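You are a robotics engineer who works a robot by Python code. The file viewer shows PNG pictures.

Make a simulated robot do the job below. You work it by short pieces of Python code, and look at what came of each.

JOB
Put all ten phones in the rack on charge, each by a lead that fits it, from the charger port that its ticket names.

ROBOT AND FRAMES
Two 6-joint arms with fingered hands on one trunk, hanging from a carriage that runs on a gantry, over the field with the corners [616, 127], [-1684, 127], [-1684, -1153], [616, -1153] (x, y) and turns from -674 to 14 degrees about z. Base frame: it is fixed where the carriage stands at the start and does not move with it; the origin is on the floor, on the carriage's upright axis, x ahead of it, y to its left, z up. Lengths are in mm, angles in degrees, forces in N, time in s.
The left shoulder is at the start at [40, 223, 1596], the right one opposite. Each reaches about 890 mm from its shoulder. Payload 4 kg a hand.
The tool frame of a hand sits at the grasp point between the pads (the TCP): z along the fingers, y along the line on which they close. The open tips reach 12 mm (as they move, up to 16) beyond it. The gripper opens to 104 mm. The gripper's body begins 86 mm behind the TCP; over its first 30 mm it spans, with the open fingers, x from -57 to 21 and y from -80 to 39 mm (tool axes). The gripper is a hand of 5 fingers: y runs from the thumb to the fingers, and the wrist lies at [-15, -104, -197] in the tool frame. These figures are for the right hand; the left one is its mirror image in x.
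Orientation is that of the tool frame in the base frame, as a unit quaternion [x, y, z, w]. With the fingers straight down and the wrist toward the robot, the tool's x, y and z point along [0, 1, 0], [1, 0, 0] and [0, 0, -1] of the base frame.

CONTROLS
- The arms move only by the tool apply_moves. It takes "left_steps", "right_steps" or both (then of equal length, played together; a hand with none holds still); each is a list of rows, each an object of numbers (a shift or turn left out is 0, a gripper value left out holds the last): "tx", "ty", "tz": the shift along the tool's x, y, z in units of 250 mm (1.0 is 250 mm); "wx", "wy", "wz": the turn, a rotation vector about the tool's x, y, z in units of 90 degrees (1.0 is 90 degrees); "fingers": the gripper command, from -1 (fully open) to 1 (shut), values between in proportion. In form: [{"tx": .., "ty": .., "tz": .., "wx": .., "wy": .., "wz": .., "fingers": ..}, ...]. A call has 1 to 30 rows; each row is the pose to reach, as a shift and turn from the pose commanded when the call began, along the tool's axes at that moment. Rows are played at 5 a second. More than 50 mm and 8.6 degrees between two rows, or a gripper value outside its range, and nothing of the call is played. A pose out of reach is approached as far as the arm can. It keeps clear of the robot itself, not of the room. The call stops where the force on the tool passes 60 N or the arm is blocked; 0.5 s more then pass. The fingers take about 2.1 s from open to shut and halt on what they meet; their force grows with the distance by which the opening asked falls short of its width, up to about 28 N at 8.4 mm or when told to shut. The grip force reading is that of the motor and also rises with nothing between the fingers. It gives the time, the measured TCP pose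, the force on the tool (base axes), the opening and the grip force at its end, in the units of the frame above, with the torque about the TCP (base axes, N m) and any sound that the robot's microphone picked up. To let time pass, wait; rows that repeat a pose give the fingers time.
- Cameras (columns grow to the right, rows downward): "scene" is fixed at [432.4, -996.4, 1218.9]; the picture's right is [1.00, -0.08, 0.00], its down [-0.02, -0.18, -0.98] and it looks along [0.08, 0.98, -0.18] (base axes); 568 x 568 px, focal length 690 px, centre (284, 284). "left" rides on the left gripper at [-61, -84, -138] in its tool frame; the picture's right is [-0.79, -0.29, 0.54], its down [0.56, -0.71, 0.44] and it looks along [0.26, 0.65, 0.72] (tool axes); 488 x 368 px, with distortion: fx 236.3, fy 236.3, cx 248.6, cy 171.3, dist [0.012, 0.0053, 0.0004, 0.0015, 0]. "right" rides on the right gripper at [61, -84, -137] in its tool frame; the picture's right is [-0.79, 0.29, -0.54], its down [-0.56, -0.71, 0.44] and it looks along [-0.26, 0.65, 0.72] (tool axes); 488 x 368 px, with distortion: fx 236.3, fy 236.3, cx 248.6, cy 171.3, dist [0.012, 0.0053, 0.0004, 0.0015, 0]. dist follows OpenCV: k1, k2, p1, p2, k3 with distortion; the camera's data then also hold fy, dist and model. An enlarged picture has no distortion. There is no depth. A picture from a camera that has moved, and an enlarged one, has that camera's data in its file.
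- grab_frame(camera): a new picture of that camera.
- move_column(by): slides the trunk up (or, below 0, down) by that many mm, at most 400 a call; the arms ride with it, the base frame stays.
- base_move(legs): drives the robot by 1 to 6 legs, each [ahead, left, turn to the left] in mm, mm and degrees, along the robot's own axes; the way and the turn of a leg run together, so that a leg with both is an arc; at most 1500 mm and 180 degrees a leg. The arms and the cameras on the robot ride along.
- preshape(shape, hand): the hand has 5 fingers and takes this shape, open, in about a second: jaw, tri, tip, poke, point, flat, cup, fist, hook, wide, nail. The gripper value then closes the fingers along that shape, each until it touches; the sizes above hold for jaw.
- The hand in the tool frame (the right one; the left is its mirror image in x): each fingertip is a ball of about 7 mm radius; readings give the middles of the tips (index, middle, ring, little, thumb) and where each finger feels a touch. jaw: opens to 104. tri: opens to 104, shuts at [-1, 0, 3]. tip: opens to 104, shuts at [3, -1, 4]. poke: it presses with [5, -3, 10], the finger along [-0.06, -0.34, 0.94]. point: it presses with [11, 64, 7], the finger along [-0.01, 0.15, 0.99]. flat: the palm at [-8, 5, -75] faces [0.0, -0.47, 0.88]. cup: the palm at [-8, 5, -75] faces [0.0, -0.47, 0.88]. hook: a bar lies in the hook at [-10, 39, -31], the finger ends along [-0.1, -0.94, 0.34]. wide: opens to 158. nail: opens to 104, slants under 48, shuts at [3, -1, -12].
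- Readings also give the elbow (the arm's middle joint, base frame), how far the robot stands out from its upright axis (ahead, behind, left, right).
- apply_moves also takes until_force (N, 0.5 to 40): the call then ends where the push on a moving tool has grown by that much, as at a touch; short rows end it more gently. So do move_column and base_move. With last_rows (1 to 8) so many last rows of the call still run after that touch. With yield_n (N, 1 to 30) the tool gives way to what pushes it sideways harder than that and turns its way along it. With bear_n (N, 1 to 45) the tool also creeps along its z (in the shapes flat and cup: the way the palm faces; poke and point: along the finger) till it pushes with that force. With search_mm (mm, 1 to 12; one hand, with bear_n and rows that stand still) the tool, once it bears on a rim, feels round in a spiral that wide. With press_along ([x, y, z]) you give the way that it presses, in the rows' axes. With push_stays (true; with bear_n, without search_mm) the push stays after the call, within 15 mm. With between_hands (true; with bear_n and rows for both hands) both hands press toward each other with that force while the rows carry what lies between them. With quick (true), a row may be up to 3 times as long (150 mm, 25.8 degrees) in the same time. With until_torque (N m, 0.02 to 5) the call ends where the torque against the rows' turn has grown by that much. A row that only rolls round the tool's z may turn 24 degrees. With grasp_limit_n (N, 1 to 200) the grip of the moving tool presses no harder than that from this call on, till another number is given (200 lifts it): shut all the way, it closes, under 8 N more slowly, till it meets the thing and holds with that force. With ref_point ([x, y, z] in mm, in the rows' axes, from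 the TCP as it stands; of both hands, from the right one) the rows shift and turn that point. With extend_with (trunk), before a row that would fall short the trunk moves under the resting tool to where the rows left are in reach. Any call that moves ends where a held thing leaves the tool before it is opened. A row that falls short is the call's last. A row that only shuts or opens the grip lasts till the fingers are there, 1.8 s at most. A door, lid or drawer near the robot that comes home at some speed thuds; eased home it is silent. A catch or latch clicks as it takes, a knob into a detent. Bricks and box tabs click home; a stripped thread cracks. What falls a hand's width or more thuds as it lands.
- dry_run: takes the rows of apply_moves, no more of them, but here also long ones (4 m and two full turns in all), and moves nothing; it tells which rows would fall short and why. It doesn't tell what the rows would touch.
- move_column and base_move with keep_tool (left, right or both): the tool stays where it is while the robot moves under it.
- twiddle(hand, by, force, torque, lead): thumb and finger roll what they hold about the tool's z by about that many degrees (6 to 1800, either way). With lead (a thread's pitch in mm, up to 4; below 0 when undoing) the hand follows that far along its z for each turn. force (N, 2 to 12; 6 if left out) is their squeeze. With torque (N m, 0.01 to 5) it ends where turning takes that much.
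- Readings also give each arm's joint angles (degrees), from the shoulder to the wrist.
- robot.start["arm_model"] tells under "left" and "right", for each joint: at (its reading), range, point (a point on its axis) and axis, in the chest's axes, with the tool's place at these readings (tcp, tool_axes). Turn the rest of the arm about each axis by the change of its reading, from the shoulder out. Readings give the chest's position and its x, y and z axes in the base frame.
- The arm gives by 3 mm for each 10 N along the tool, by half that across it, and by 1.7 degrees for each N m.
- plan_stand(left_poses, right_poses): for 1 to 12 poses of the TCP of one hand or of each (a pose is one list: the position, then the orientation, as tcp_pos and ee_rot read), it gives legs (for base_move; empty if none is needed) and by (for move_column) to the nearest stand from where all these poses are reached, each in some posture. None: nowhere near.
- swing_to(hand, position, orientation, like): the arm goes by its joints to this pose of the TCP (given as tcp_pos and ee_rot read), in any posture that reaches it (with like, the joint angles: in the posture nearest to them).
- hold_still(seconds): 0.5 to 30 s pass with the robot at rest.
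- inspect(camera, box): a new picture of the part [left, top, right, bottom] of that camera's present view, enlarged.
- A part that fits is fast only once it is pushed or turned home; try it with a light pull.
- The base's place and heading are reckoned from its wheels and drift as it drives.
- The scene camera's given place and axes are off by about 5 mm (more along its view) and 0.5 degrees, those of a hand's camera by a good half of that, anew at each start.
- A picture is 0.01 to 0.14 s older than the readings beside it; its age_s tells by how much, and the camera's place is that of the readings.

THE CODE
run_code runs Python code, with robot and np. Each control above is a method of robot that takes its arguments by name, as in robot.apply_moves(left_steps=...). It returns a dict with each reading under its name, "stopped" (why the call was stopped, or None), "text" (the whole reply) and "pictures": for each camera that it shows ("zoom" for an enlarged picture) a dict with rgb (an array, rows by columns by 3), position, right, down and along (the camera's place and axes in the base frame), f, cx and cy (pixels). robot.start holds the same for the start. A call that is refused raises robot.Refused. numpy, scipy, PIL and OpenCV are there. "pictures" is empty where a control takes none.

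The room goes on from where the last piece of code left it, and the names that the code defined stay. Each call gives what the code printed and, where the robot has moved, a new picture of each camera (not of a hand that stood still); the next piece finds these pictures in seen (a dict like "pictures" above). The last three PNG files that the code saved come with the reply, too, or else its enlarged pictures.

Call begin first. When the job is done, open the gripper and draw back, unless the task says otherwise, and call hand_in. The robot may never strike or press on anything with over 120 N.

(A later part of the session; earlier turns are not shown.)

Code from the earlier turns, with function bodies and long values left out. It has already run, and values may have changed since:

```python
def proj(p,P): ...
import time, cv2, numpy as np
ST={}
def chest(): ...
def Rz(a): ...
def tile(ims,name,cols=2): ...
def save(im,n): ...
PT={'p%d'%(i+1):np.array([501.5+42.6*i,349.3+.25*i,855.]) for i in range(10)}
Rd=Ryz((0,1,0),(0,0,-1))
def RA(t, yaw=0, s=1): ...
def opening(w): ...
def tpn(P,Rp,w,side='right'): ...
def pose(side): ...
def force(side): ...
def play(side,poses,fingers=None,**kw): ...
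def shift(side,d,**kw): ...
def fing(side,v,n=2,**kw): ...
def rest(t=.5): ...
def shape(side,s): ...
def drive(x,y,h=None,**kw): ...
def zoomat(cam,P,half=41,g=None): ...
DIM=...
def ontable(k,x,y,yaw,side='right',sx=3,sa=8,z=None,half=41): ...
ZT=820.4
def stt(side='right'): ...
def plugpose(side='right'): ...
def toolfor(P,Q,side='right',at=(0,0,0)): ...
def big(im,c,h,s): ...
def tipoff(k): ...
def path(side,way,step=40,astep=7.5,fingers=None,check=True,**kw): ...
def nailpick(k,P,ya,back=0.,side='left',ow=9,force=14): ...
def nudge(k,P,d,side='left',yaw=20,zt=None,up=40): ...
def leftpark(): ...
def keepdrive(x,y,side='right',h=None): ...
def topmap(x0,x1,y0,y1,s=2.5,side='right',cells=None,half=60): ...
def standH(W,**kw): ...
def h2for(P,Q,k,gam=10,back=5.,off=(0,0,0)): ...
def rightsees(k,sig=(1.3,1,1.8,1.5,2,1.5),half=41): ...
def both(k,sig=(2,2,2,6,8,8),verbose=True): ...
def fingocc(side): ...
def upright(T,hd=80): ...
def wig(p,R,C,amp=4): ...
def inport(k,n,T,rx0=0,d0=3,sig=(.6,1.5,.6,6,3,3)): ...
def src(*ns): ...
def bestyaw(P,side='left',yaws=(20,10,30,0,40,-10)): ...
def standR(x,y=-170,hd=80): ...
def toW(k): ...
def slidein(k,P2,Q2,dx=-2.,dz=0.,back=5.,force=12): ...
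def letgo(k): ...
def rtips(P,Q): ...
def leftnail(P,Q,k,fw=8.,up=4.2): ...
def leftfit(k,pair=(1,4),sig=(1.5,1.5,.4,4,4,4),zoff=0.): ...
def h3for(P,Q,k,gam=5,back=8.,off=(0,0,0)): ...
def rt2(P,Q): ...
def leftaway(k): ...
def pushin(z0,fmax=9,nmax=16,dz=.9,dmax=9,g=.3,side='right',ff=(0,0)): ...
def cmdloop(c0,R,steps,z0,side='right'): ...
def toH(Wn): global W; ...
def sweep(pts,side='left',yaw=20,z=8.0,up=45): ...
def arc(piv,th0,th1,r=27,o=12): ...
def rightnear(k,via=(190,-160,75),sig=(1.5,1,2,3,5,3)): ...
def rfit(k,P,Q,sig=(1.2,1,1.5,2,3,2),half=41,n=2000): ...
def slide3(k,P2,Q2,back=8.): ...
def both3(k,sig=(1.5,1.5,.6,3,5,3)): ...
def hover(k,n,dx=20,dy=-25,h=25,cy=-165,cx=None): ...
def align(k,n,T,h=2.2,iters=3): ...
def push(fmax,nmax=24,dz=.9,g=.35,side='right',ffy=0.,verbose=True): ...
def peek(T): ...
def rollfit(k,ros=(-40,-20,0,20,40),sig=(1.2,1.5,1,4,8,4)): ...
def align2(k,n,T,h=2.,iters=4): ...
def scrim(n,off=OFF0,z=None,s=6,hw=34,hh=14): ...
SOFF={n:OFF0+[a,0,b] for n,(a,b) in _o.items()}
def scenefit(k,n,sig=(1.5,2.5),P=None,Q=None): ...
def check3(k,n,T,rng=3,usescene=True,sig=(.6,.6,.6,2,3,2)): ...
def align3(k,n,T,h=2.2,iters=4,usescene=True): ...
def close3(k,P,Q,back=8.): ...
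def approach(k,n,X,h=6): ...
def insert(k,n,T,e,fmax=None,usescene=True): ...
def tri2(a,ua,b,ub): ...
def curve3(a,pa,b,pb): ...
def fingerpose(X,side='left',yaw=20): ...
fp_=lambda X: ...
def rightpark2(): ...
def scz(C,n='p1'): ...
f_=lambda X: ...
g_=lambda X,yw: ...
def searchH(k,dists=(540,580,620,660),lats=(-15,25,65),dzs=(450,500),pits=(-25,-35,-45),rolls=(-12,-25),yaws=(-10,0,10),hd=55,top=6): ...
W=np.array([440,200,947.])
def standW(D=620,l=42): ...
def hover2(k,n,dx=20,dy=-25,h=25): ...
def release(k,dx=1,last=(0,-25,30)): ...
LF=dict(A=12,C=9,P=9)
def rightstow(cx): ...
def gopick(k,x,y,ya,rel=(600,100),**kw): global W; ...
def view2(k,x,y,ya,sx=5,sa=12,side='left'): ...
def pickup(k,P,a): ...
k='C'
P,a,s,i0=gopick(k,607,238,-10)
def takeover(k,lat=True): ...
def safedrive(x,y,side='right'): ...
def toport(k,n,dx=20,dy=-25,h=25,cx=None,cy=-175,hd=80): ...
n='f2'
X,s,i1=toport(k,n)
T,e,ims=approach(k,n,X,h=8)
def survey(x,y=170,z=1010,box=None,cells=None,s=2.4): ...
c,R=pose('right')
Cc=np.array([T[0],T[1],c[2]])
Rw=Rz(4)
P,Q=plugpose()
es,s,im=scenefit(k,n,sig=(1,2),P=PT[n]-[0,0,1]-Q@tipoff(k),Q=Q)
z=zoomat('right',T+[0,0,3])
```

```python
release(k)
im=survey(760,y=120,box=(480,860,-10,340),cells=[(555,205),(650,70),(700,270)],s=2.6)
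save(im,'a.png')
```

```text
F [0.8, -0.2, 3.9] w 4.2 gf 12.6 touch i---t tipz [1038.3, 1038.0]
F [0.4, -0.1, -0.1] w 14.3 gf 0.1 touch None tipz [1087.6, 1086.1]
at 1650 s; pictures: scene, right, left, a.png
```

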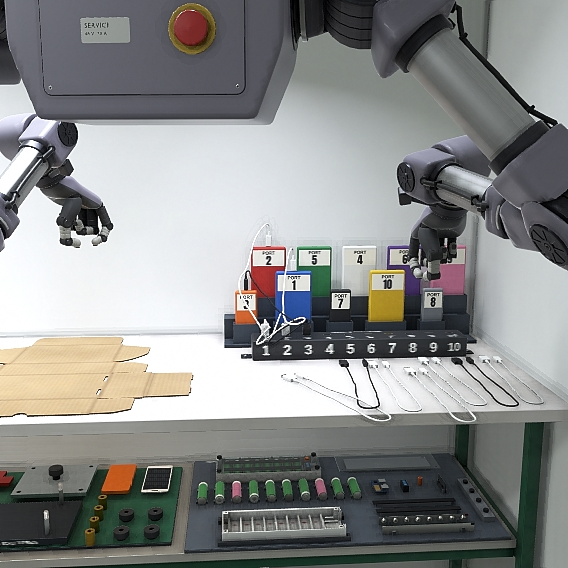

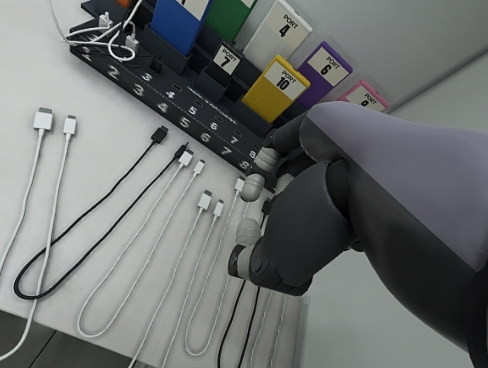

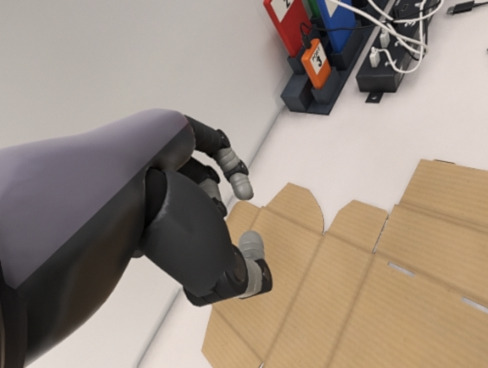

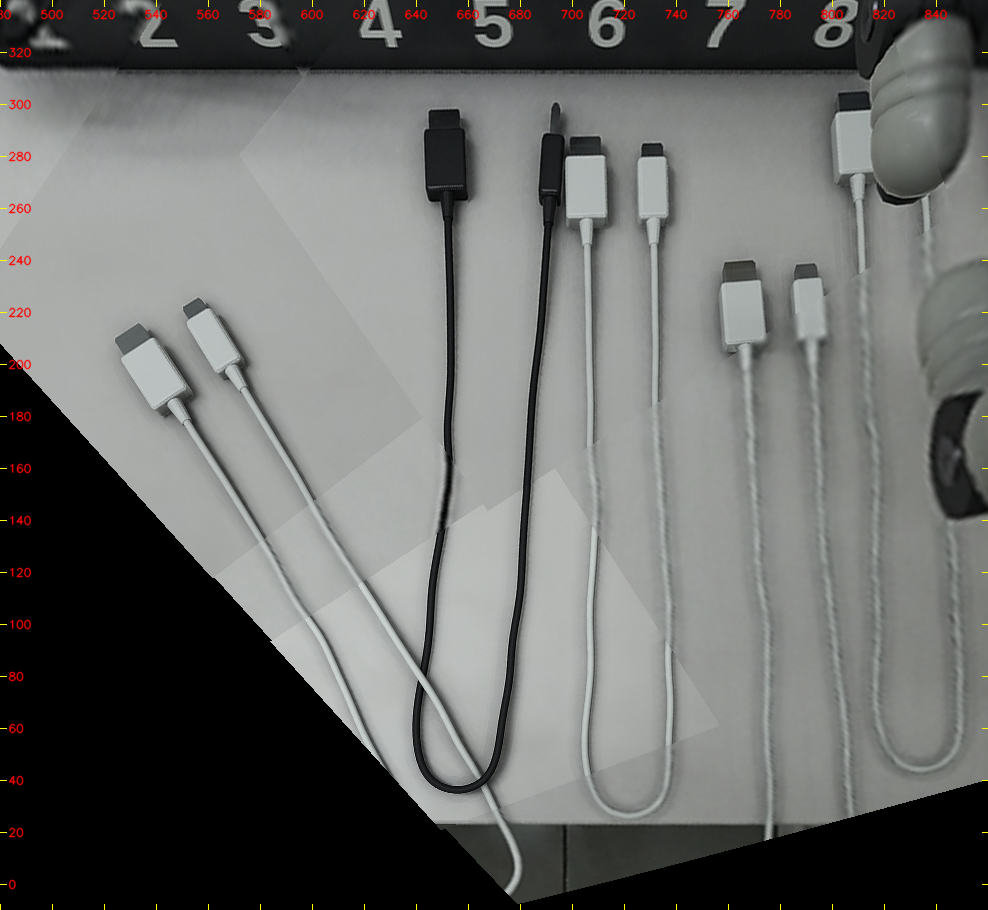

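```python
path('right',[(np.array([700,150,1000.]),Rd)]);drive(200,-190,80)
nudge('A',(539.5,196),(-48,-12),side='right',yaw=90)
k='C'
P,a,s,i0=gopick(k,561,209,32,rel=(580,150))
assert s>.5
nailpick(k,P,a,back=-3,force=LF[k])
def putdown(k,x,y,ya,side='left',via=()):
    P,Q=plugpose(side);Q1=Rz(ya);zc=ZT+DIM[k]['t']/2
    path(side,[toolfor(P+[0,0,15],Q,side)]+[toolfor(np.array(v,float),Q1,side) for v in via]+[toolfor(np.array([x,y,zc+25]),Q1,side),toolfor(np.array([x,y,zc+8]),Q1,side)],step=15)
    path(side,[toolfor(np.array([x,y,zc-1]),Q1,side)],step=1.2,until_force=1.5);stt(side)
    fing(side,opening(DIM[k]['w']+9),n=4);shift(side,[0,0,45],step=8)
putdown(k,670,228,0)
shift('left',[-30,20,20]);rest()
im=topmap(460,780,20,320,2.6,'left',cells=[(660,200),(655,70)]);save(im,'a.png')
```

```text
F [0.2, -1.2, 1.5] w 0.2 gf 0.2 touch i---- tipz [833.2, 860.3]
F [1.0, 1.0, 3.2] w 0.2 gf 0.0 touch i---- tipz [832.3, 859.3]
Traceback (most recent call last):
  File "code216", line 4, in <module>
    P,a,s,i0=gopick(k,561,209,32,rel=(580,150))
             ~~~~~~^^^^^^^^^^^^^^^^^^^^^^^^^^^^
  File "code208", line 12, in gopick
    p,R=pose('left');path('left',[tpn(np.array([x-10,y-10,ZT+125]),RA(0,max(ya,0)),DIM[k]['w'],'left')])
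                     ~~~~^^^^^^^^^^^^^^^^^^^^^^^^^^^^^^^^^^^^^^^^^^^^^^^^^^^^^^^^^^^^^^^^^^^^^^^^^^^^^^^
  File "code61", line 6, in path
    if 'every row is in reach' not in r['text']: raise RuntimeError('dry: '+r['text'].split('\n')[0][:200])
                                                 ^^^^^^^^^^^^^^^^^^^^^^^^^^^^^^^^^^^^^^^^^^^^^^^^^^^^^^^^^^
RuntimeError: dry: left hand would fall short: row 5, 6 (row 5: the arm would meet the robot's body; short by 21.0 mm and 2.0 degrees; the last pose is in reach with the trunk moved by 150.0 mm; with extend_with the rob
at 1675 s; pictures: scene, right, left
```

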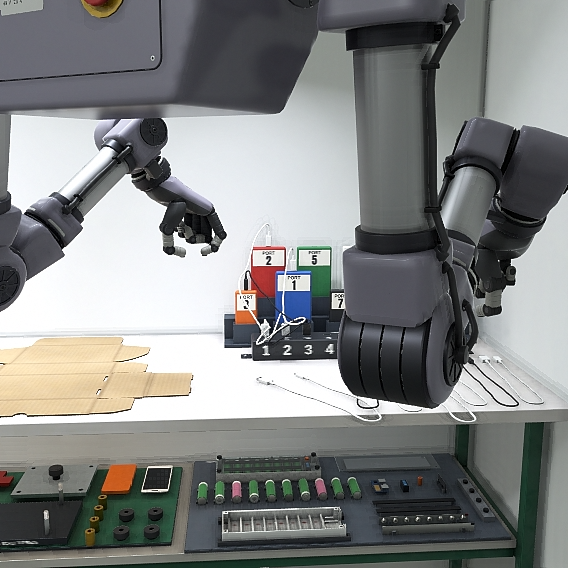

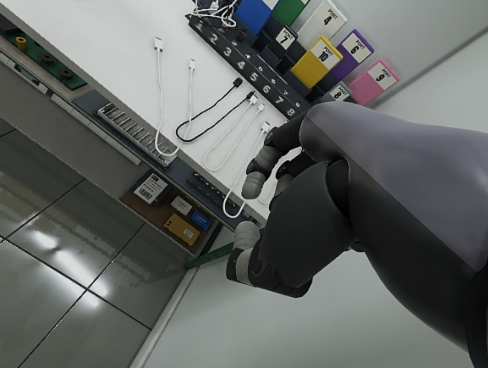

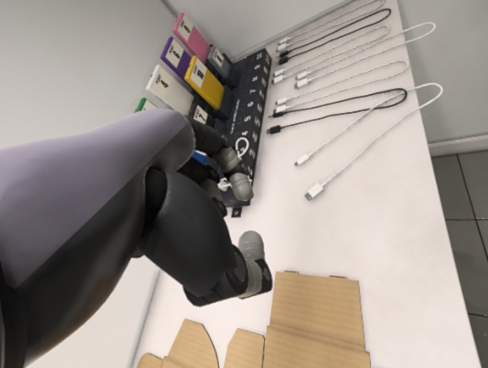

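```python
def gopick(k,x,y,ya,rel=None,**kw):
    global W
    rel=rel or (600-.3*max(ya,0),100+2.8*max(ya,0))
    c=np.array([x,y,0])-Rz(55)@[rel[0],rel[1],0];rightstow(max(c[0],chest()[0][0]-130))
    assert c[0]<497
    drive(c[0],c[1],55)
    W=chest()[0]+Rz(55)@[605,22,0];W[2]=chest()[0][2]-460
    path('left',[tpn(np.array([x-20,y-15,ZT+115]),RA(0,min(max(ya,0),10)),DIM[k]['w'],'left')])
    return view2(k,x,y,ya,**kw)
P,a,s,i0=gopick(k,561,209,32)
assert s>.5
nailpick(k,P,a,back=-3,force=LF[k])
def putdown(k,x,y,ya,side='left',via=()):
    P,Q=plugpose(side);Q1=Rz(ya);zc=ZT+DIM[k]['t']/2
    path(side,[toolfor(P+[0,0,15],Q,side)]+[toolfor(np.array(v,float),Q1,side) for v in via]+[toolfor(np.array([x,y,zc+25]),Q1,side),toolfor(np.array([x,y,zc+8]),Q1,side)],step=15)
    path(side,[toolfor(np.array([x,y,zc-1]),Q1,side)],step=1.2,until_force=1.5);stt(side)
    fing(side,opening(DIM[k]['w']+9),n=4);shift(side,[0,0,45],step=8)
putdown(k,670,228,0)
shift('left',[-30,20,20]);rest()
im=topmap(460,780,20,320,2.6,'left',cells=[(660,200),(655,70)]);save(im,'a.png')
```

```text
C [559.8 206.7 823.6] 31.6 0.7
F [0.1, 0.5, 0.8] w 20.5 gf 0.3 touch ----t tipz [829.1, 828.8]
F [-1.0, -1.5, 4.3] w 9.1 gf 4.7 touch i---t tipz [826.3, 827.5]
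F [-0.5, 0.6, 0.4] w 6.3 gf 8.7 touch i---t tipz [841.5, 842.6]
Traceback (most recent call last):
  File "code217", line 18, in <module>
    putdown(k,670,228,0)
    ~~~~~~~^^^^^^^^^^^^^
  File "code217", line 15, in putdown
    path(side,[toolfor(P+[0,0,15],Q,side)]+[toolfor(np.array(v,float),Q1,side) for v in via]+[toolfor(np.array([x,y,zc+25]),Q1,side),toolfor(np.array([x,y,zc+8]),Q1,side)],step=15)
    ~~~~^^^^^^^^^^^^^^^^^^^^^^^^^^^^^^^^^^^^^^^^^^^^^^^^^^^^^^^^^^^^^^^^^^^^^^^^^^^^^^^^^^^^^^^^^^^^^^^^^^^^^^^^^^^^^^^^^^^^^^^^^^^^^^^^^^^^^^^^^^^^^^^^^^^^^^^^^^^^^^^^^^^^^^^^^^^^
  File "code61", line 6, in path
    if 'every row is in reach' not in r['text']: raise RuntimeError('dry: '+r['text'].split('\n')[0][:200])
                                                 ^^^^^^^^^^^^^^^^^^^^^^^^^^^^^^^^^^^^^^^^^^^^^^^^^^^^^^^^^^
RuntimeError: dry: left hand would fall short: row 6, 7 (row 6: the arm is stretched; short by 14.0 mm and 3.0 degrees; the last pose is in reach with the trunk moved by -150.0 mm; with extend_with the robot looks for a
at 1690 s; pictures: scene, right, left, 2319_zoom.png
```

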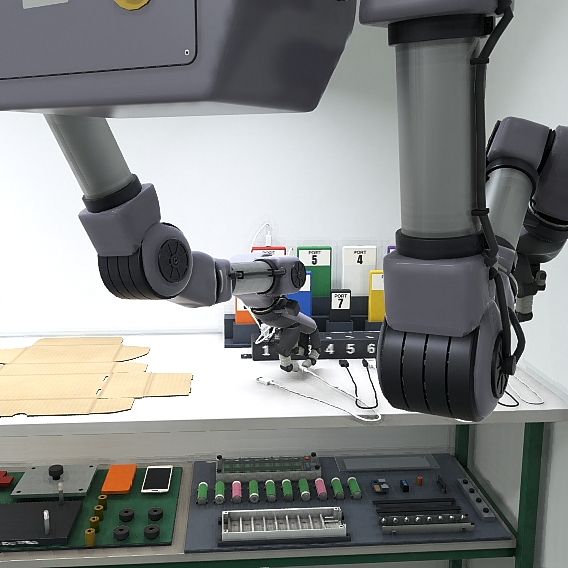

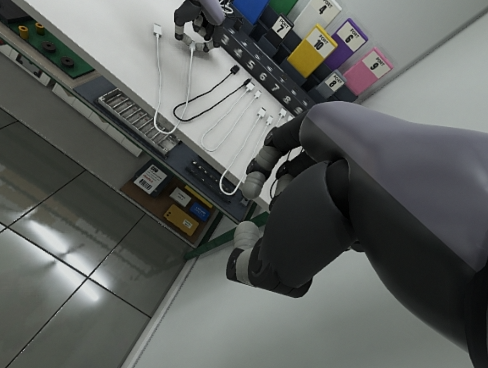

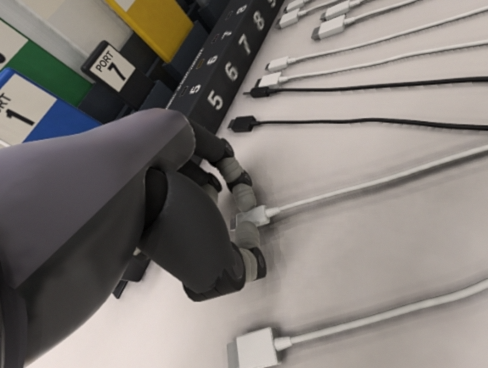

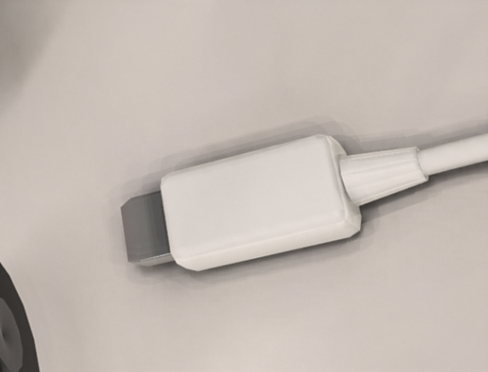

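```python
shift('left',[0,0,12]);cp=chest()[0];keepdrive(cp[0]+20,cp[1]+60,'left')
putdown(k,670,228,0)
shift('left',[-30,20,20]);rest()
im=topmap(460,780,20,320,2.6,'left',cells=[(660,200),(655,70)]);save(im,'a.png')
```

```text
F [0.5, 0.2, 0.0] w 6.7 gf 9.1 touch i---t tipz [827.6, 827.9]
at 1703 s; pictures: scene, right, left, a.png
```

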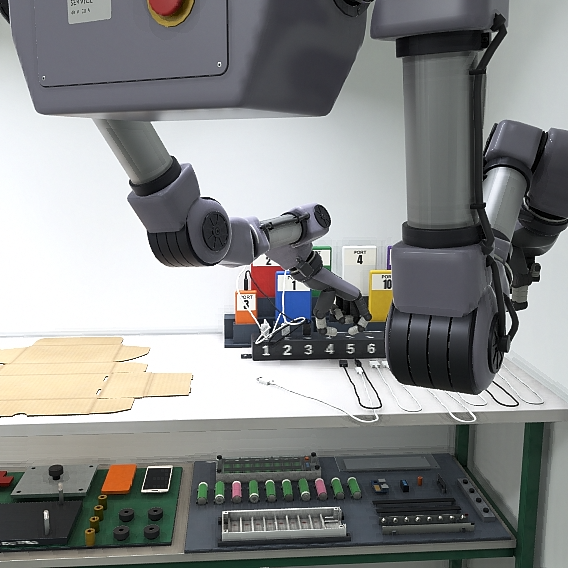

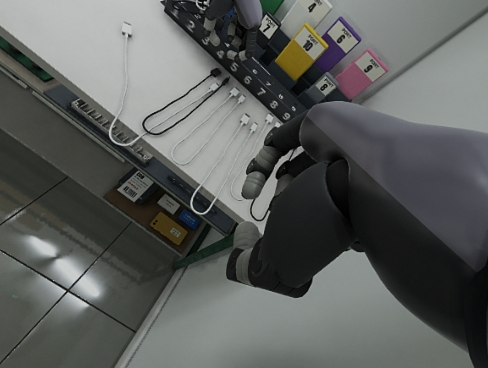

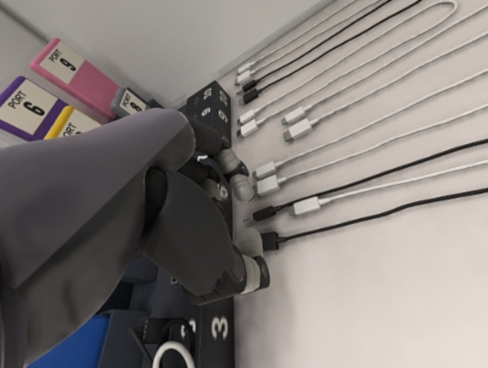

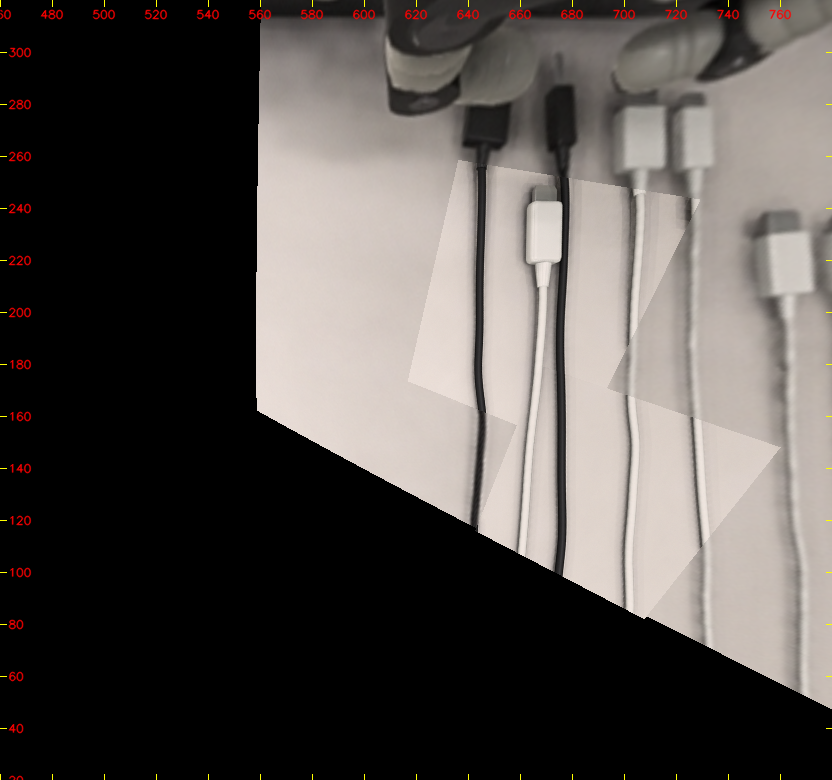

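```python
def rfind(k,x,y,ya=0,sx=5,sa=10):
    if ST['right_shape']!='point': shape('right','point');fing('right',-1)
    p,R=pose('right');w=[fp_((x+45,y-10,ZT+75))]
    if p[2]<ZT+60: shift('right',[0,0,ZT+75-p[2]])
    path('right',w);rest();P,a,s,im=ontable(k,x,y,ya,'right',sx=sx,sa=sa);print(k,P.round(1),round(a,1),round(s,2));return P,a,s,im
def drag(k,x,y,ya,to,**kw):
    P,a,s,im=rfind(k,x,y,ya,**kw)
    if s<.45: save(im,'a.png');raise RuntimeError('plug not found')
    to=np.atleast_2d(np.array(to,float));d=np.diff(np.r_[[P[:2]],to],axis=0)
    nudge(k,P[:2],d,side='right',yaw=90);return im
leftpark();drive(265,-185,80)
ims=[drag('A',649,276,0,[(620,262),(543,238)]),drag('C',671,231,0,(590,234)),drag('P',679,274,0,(637,238)),drag('A',705,266,0,(692,222))]
im=survey(760,y=130,z=1000,box=(460,860,0,330),s=2.4);save(im,'a.png')
```

```text
A [648.9 275.1 824.5] -6.3 0.7
F [0.2, 0.3, 1.9] w 95.8 gf 0.0 touch i---- tipz [834.5, 861.4]
F [0.4, 0.5, 2.7] w 95.8 gf 0.0 touch i---- tipz [834.4, 861.1]
C [671.4 229.4 823.7] -1.4 0.8
F [0.9, 0.6, 0.8] w 95.9 gf 0.1 touch i---- tipz [834.1, 861.0]
F [-0.1, -0.8, 2.4] w 0.0 gf 0.0 touch i---- tipz [831.5, 858.8]
P [678.6 273.9 824.7] 2.6 0.76
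F [0.0, -0.1, 1.4] w 0.3 gf 0.0 touch i---- tipz [835.1, 862.9]
F [0.6, 0.4, 2.8] w 0.3 gf 0.2 touch i---- tipz [834.8, 862.4]
A [708.5 265.5 824.4] 0.3 0.84
F [-0.2, 0.8, 1.4] w 0.2 gf 0.0 touch i---- tipz [833.2, 861.0]
F [0.2, 0.6, 2.0] w 96.0 gf 0.0 touch i---- tipz [831.8, 859.4]
at 1767 s; pictures: scene, right, left, a.png
```

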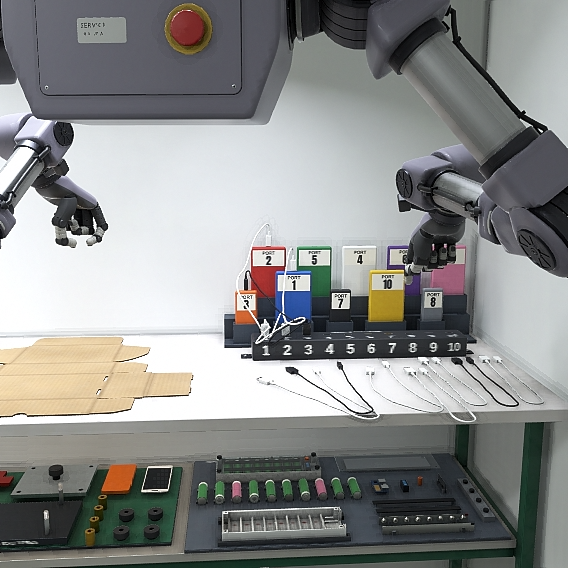

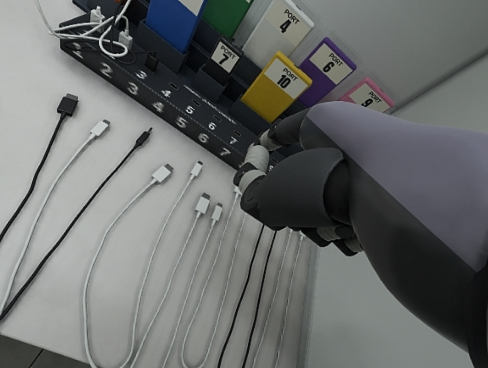

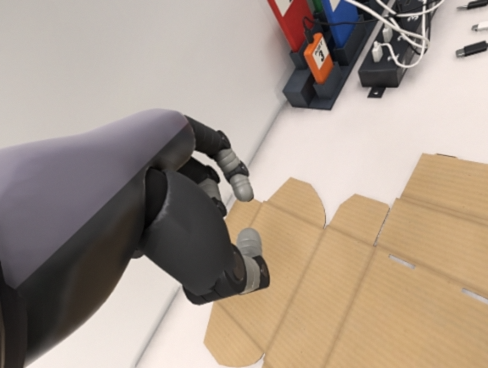

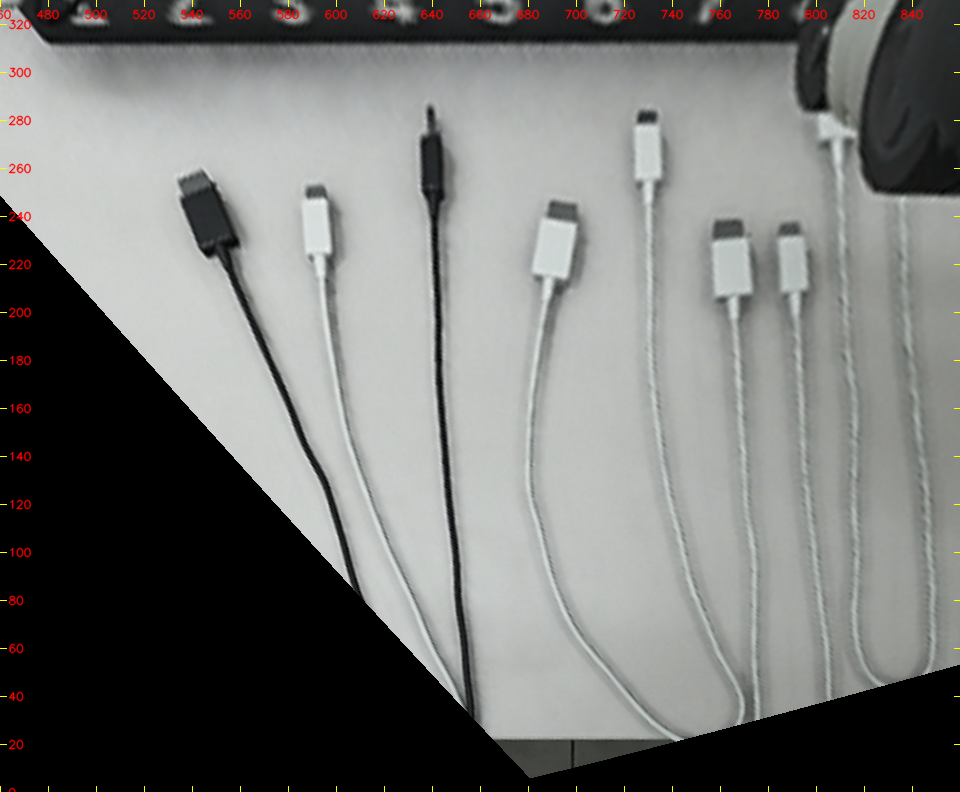

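```python
def fetch(k,x,y,ya,lat=True,**kw):
    P,a,s,i0=gopick(k,x,y,ya,**kw)
    if s<.5 or P[1]>246.5: save(i0,'a.png');raise RuntimeError('bad view')
    s,i1=pickup(k,P,a)
    if s<.35: tile([i0,i1],'a.png');raise RuntimeError('not in left hand?')
    return [i1]+takeover(k,lat)[1:]
k,n='A','p5'
ims=fetch(k,691,227,-10)
tile(ims,'a.png',3)
```

```text
A [691.1 226.1 824.4] -10.2 0.71
F [0.6, -0.8, 0.7] w 24.3 gf 0.0 touch ----t tipz [828.3, 828.1]
F [-1.1, -0.6, 4.1] w 12.0 gf 5.4 touch i---t tipz [826.6, 827.5]
F [0.7, -0.2, -0.7] w 10.3 gf 12.0 touch i---t tipz [843.0, 843.7]
F [-0.4, -0.1, 0.0] w 9.7 gf 12.3 touch i---t tipz [945.2, 935.2]
fit 0.48 moved [-0.79  1.04 -0.56 -0.    5.46 -5.65] sd [0.2 0.2 0.4 0.4 0.8 0.2] tips in plug [12.6  8.2  5.5] [-13.4   8.6   4.2]
R 0.47 [ 0.06  1.98  1.05  0.57 -1.18  2.05] rtips [[39.8, -27.6, 12.8], [35.1, -27.8, -20.0]]
R 0.65 [ 0.67 -0.05  0.02  0.12 -1.    0.17] rtips [[1.4, -7.7, 16.5], [-3.3, -7.6, -16.3]]
F [-1.5, -0.3, 0.0] w 1.3 gf 20.4 touch i---t tipz [950.9, 936.6]
[[-0.1, -8.2, 8.4], [2.7, -7.3, -9.5]]
L 0.59 [ 1.4  -2.08  0.2  -1.07 -8.31  1.71] R 0.64 [-1.14  0.47  0.72  0.03 -1.29 -1.51] rtips [[0.8, -5.8, 7.1], [2.2, -5.9, -9.9]]
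at 1805 s; pictures: scene, right, left, a.png
```

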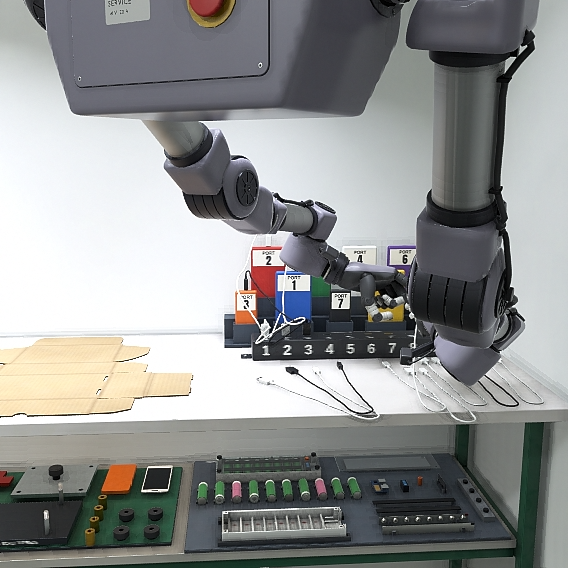

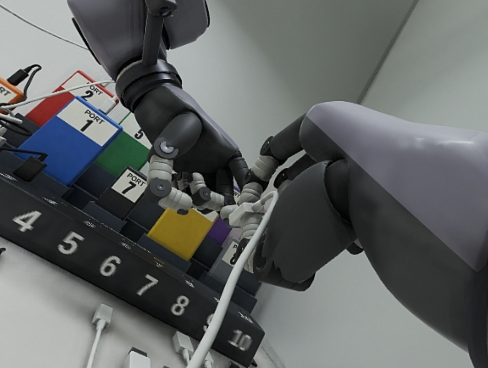

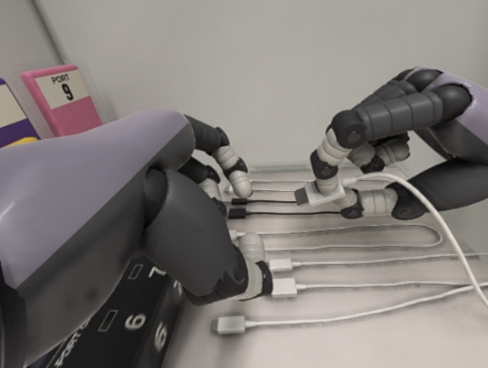

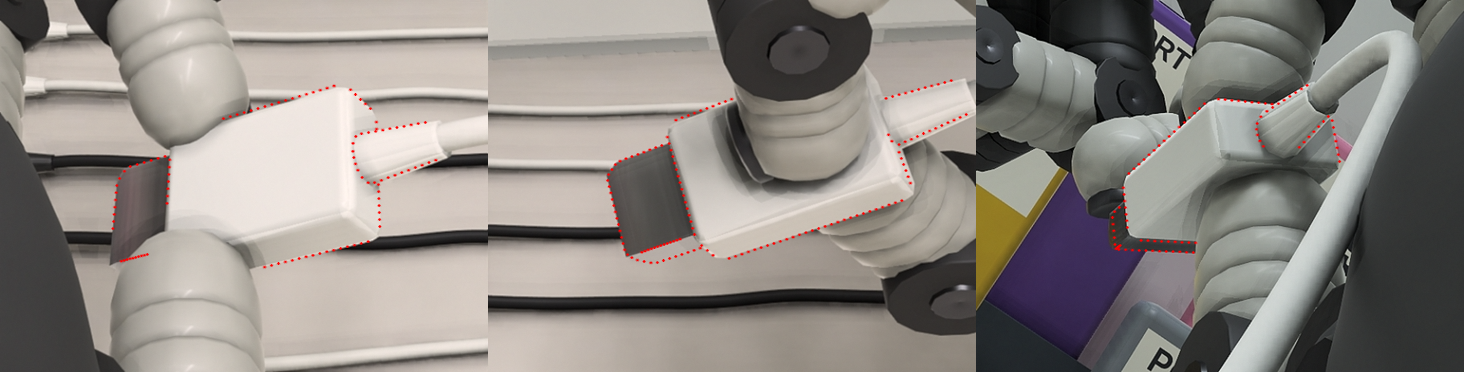

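```python
def seat(k,n,**kw):
    global X,T,e
    X,s,i1=toport(k,n,**kw)
    if s<.55: print('rim not seen, using the map');X=PT[n].copy()
    return seat2(k,n,X,i1[:1])
def seat2(k,n,X,i1=[]):
    global T,e
    T,e,ims=approach(k,n,X,h=8)
    if np.abs(e[:2]).max()>1.1: tile(i1+ims,'a.png',3);raise RuntimeError('not aligned')
    ok,i2=insert(k,n,T,e);tile(ims[:1]+i2,'a.png',3);print('SNAP' if ok else 'NO SNAP');return ok
ok=seat(k,n)
if ok: release(k)
```

```text
F [-0.1, 0.0, -0.3] w 0.4 gf 20.0 touch i---t tipz [913.1, 914.5]
fit 0.72 moved [ 0.59  0.51 -0.24  0.13 -1.91 -0.34] sd [0.3 0.4 0.2 0.2 0.5 0.3] tips in plug [ 0.5 -6.3  7.4] [ 2.3 -7.8 -9.8]
[669.95 350.87 861.7 ] 0.83 [ 0.05 -0.35  0.  ] [10.7, -0.7, 0.0, 87.6, -7.5, -59.4, 19.8]
scene 0.75 dx 0.2 h 9.5 est h 8.2 tilt y -0.9
  hand: plug 0.68 rim 1.22 vis 0.78 T-PT [-0.4 -0.2 -1.3] e [ 0.5 -0.1  9.5] tilt [-0.2 -0.4  0.8]
scene 0.63 dx 0.1 h 1.1 est h 0.7 tilt y -0.7
  hand: plug 0.72 rim 1.00 vis 0.60 T-PT [-0.4  0.1 -0.3] e [0.6 0.1 1.1] tilt [0.1 0.4 0.1]
0.7/2.4:(0,1,0.3) 1.4/2.4:(0,-0,-0.2) 2.1/3.6:(1,0,1.2) 2.8/4.0:(0,-1,2.2) 3.5/4.5:(-0,-0,1.6) 4.2/4.5:(-0,-1,1.3) 4.9/4.9:(-0,-0,3.1) 5.6/3.3:(0,-1,4.2) 6.3/3.3:(-0,-0,4.2) 7.0/3.6:(-1,-0,5.6) | lat [ 0.3 -0.2] gf 20.2
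scene 0.51 dx 0.1 h -2.1 est h -6.2 tilt y 0.6
   >> heard: snap
0.9/0.0:(-0,-1,5.8) 1.8/1.6:(0,-0,6.0) 2.7/2.0:(0,-1,7.3) 3.6/0.8:(-1,-2,7.8) 4.5/4.0:(0,-3,8.6) 5.4/4.1:(-0,0,8.9) 6.3/4.5:(-0,-1,10.5) 7.2/3.5:(-0,0,11.8) 8.1/3.6:(-0,-1,12.3) 9.0/4.3:(0,-1,13.4) 9.9/8.0:(-1,1,10.5) | lat [-0.5 -1.9] gf 20.2
SNAP
F [2.0, 2.0, 4.6] w 1.0 gf 20.0 touch i---t tipz [876.4, 877.8]
F [0.6, -0.6, 0.1] w 17.4 gf 0.1 touch None tipz [926.9, 926.7]
at 1856 s; pictures: scene, right, left, a.png
```

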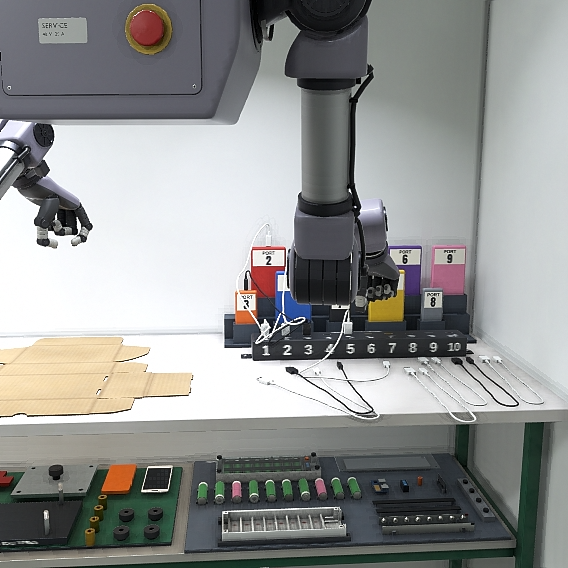

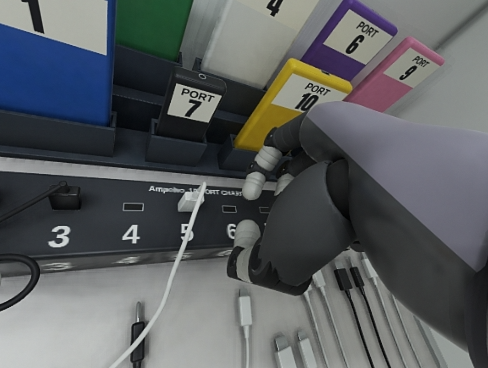

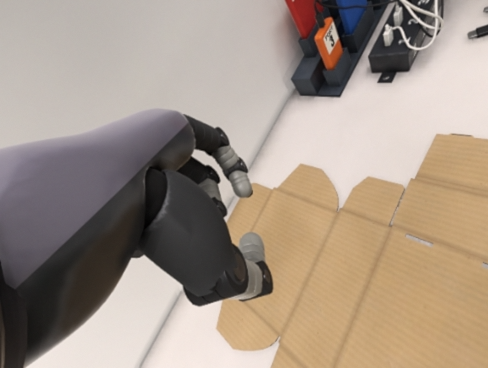

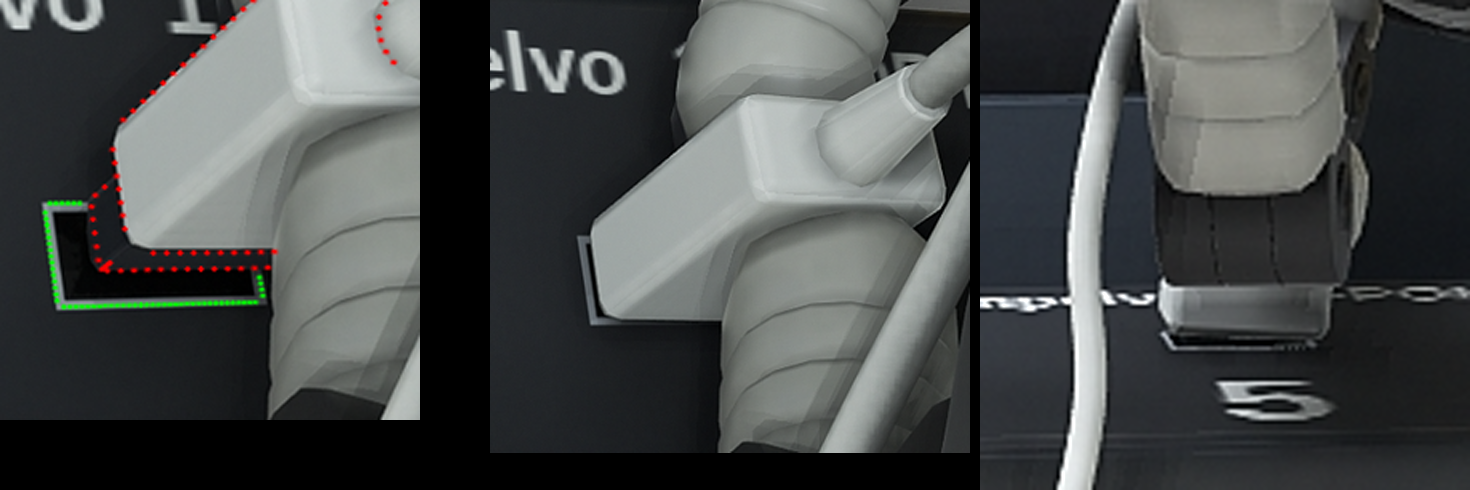

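```python
def plugshots(ns,name='b.png',cols=5):
    ims=[]
    for n in ns:
        z=dict(zoomat('scene',PT[n]+[0,0,15],48));z['position']=np.array(z['position'])-SOFF[n];u,v=proj(z,PT[n]+[0,0,9]);sc=3;hw,hh=42,48
        im=cv2.warpAffine(z['rgb'],np.array([[sc,0,-(u-.5)*sc+hw*sc],[0,sc,-(v-.5)*sc+hh*sc]]),(2*hw*sc,2*hh*sc),flags=cv2.INTER_CUBIC)
        im=(255*(im/255.)**.75).astype(np.uint8);cv2.putText(im,n,(4,16),0,.6,(0,255,0),2);ims.append(im)
    tile(ims,name,cols)
im=survey(760,y=130,z=1000,box=(460,860,0,330),s=2.2);save(im,'a.png')
plugshots(['p1','p2','p3','p5','f1','f2','f3'],cols=4)
```

```text
at 1861 s; pictures: scene, right, left, a.png, b.png
```

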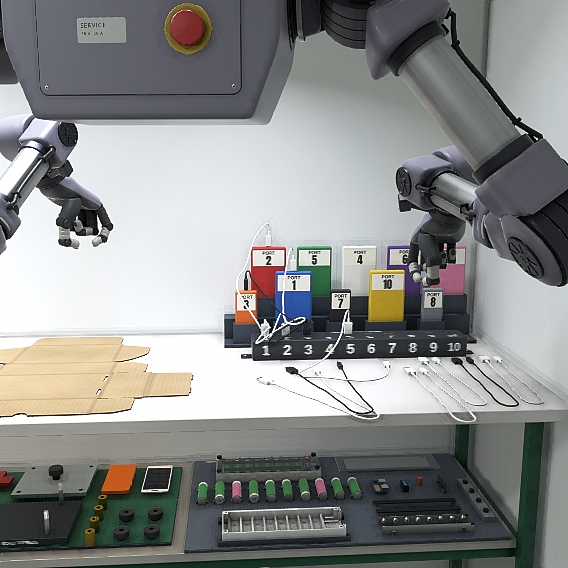

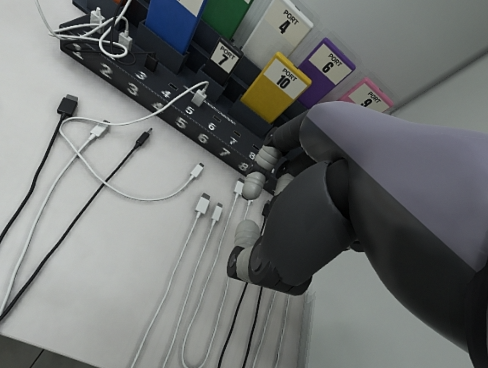

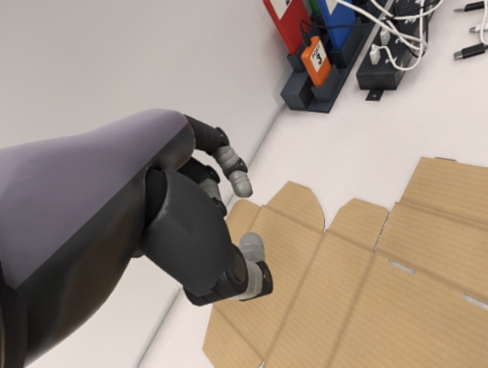

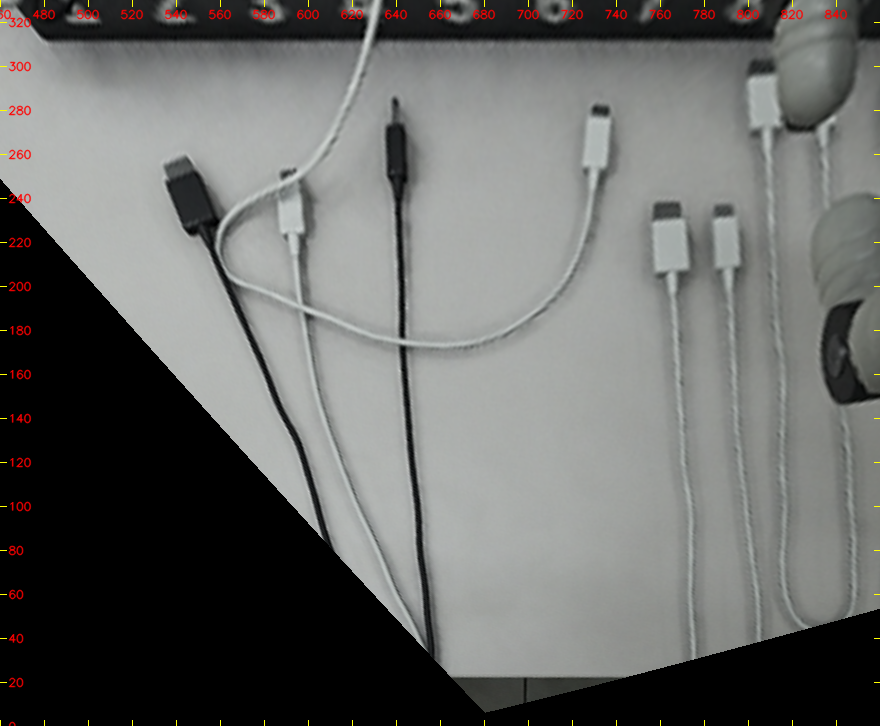

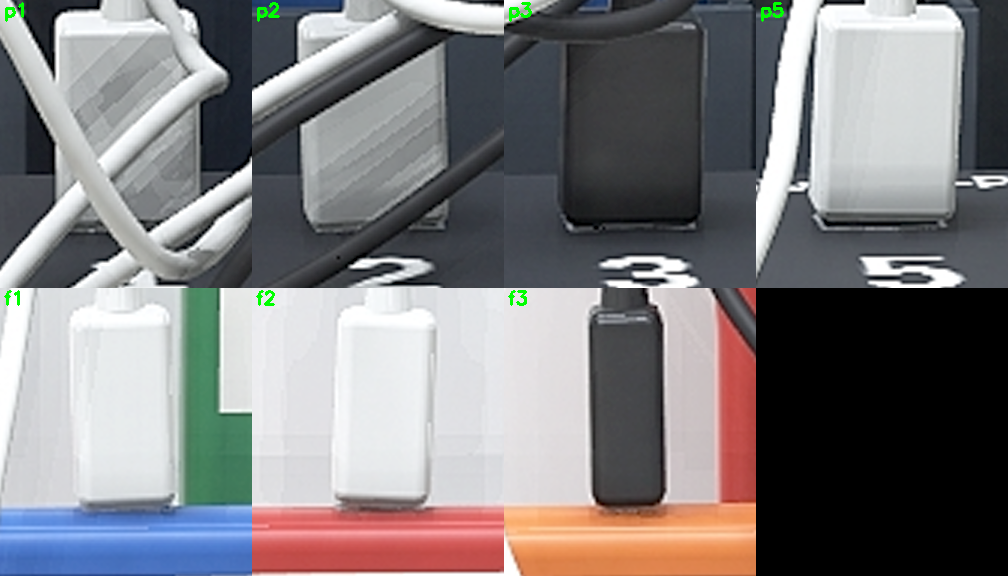

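```python
drive(330,-185,80)
drag('C',731,265,-5,(706,234))
k,n='C','f5'
ims=fetch(k,707,237,-10)
tile(ims,'a.png',3)
```

```text
C [731.7 264.2 823.6] -5.7 0.78
F [-1.1, 0.6, 1.4] w 0.0 gf 0.1 touch i---- tipz [832.0, 859.7]
F [-0.3, 1.1, 2.5] w 95.9 gf 0.0 touch i---- tipz [832.1, 859.6]
C [707.3 235.9 823.6] -7.4 0.72
F [-0.1, 0.5, -1.0] w 20.5 gf 0.1 touch ----t tipz [828.4, 828.1]
F [-0.7, 0.1, 2.4] w 9.5 gf 5.4 touch i---t tipz [828.1, 827.3]
F [-0.1, -0.2, -0.2] w 6.5 gf 9.2 touch i---t tipz [841.6, 840.7]
F [1.3, -0.8, -1.0] w 6.6 gf 8.9 touch i---t tipz [943.8, 933.7]
fit 0.46 moved [-0.31  0.62 -0.27 -0.69  2.31 -0.07] sd [0.3 0.3 0.6 0.5 2.3 0.3] tips in plug [10.4  7.1  4. ] [-11.   10.1   2.2]
R 0.68 [ 0.52  1.34 -1.47  2.43 -1.25  0.71] rtips [[41.3, -24.0, 17.9], [36.1, -25.0, -15.6]]
R 0.69 [-0.15  0.69 -1.07  0.49 -0.92 -0.32] rtips [[2.7, -9.5, 17.3], [-2.3, -9.2, -16.3]]
F [0.4, -0.2, -0.2] w 2.8 gf 12.7 touch i---t tipz [947.5, 933.6]
[[-0.7, -7.6, 8.6], [0.9, -9.1, -9.7]]
L 0.72 [ 0.3  -0.95 -0.44 -1.22  1.03  2.51] R 0.68 [-0.11  0.26  0.01  0.23 -2.64 -1.88] rtips [[-0.5, -7.0, 8.4], [0.5, -7.8, -8.4]]
at 1915 s; pictures: scene, right, left, a.png
```

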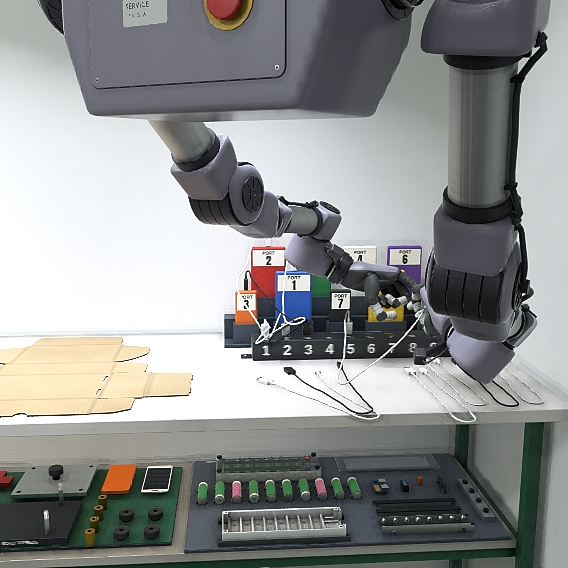

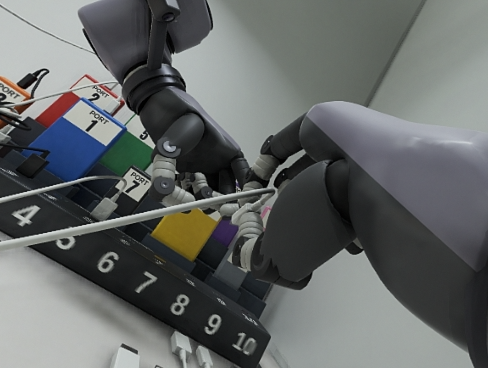

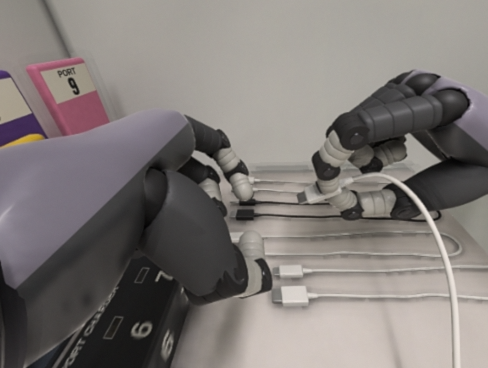

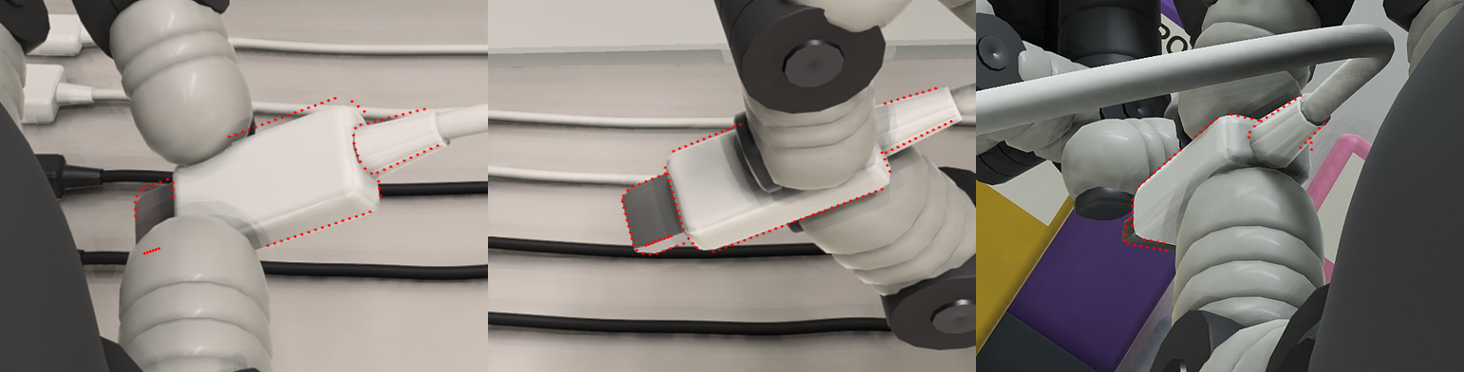

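```python
def insert(k,n,T,e,fmax=None):
    shift('right',[-e[0],-e[1],-e[2]+1],step=1)
    snap,F=push(5,dz=.7,verbose=False)
    def deep():
        P,Q=plugpose();tip=PT[n]-[0,0,1.5 if k!='P' else 5];es,s,im=scenefit(k,n,sig=(1,2 if k!='P' else 4),P=tip-Q@tipoff(k),Q=Q);return (es[2] if s>.35 else 0),im
    if not snap:
        h,im=deep()
        if -1.<h<-.25: snap,F=push(8,dz=.8,nmax=6);h,im=deep()
        if h>-1. and not snap: print('NOT IN');return False,peek(T)[:1]+[im]
        if not snap: snap,F=push(fmax or dict(A=17,C=14,P=14)[k],dz=.9,nmax=dict(A=18,C=14,P=24)[k])
    if snap: push(dict(A=14,C=11,P=11)[k],dz=.9,nmax=3,verbose=False)
    return snap,peek(T)
ok=seat(k,n)
if ok: release(k)
```

```text
tool moved 9.62338496561433
F [0.0, 0.0, 0.3] w 1.8 gf 13.0 touch i---t tipz [1074.3, 1074.5]
fit 0.43 moved [-0.34  0.75 -0.04  1.24  1.64 -1.25] sd [0.3 0.5 0.3 0.3 1.6 0.4] tips in plug [-0.2 -7.6  8.6] [ 1.1 -8.2 -8.9]
[ 615.55  486.5  1023.  ] 0.94 [-0.45  0.5   0.  ] [38.3, -0.4, 0.0, 75.8, -3.0, -74.4, 12.2]
scene 0.65 dx -0.2 h 7.0 est h 7.9 tilt y 0.4
  hand: plug 0.55 rim 0.55 vis 0.47 T-PT [1.7 0.3 1. ] e [-2.1 -0.4  7. ] tilt [-1.2  0.7 -3. ]
scene 0.66 dx 0.5 h 2.1 est h 3.2 tilt y -0.2
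  hand: plug 0.59 rim 0.54 vis 0.43 T-PT [1.8 0.3 1.1] e [-0.6  0.3  2.1] tilt [ 0.8 -0.7 -0.6]
scene 0.66 dx 0.8 h -0.4 est h -2.8 tilt y -1.0
0.8/0.2:(-0,-1,5.9) 1.6/0.2:(-0,0,6.4) 2.4/0.3:(-0,1,7.8) 3.2/0.4:(-1,0,7.0) 4.0/2.1:(-1,-1,7.3) 4.8/2.4:(0,-1,8.1) | lat [-0.2 -0.2] gf 13.4
scene 0.63 dx 0.3 h -0.8 est h -7.6 tilt y -0.1
NOT IN
NO SNAP
at 1954 s; pictures: scene, right, left, a.png
```

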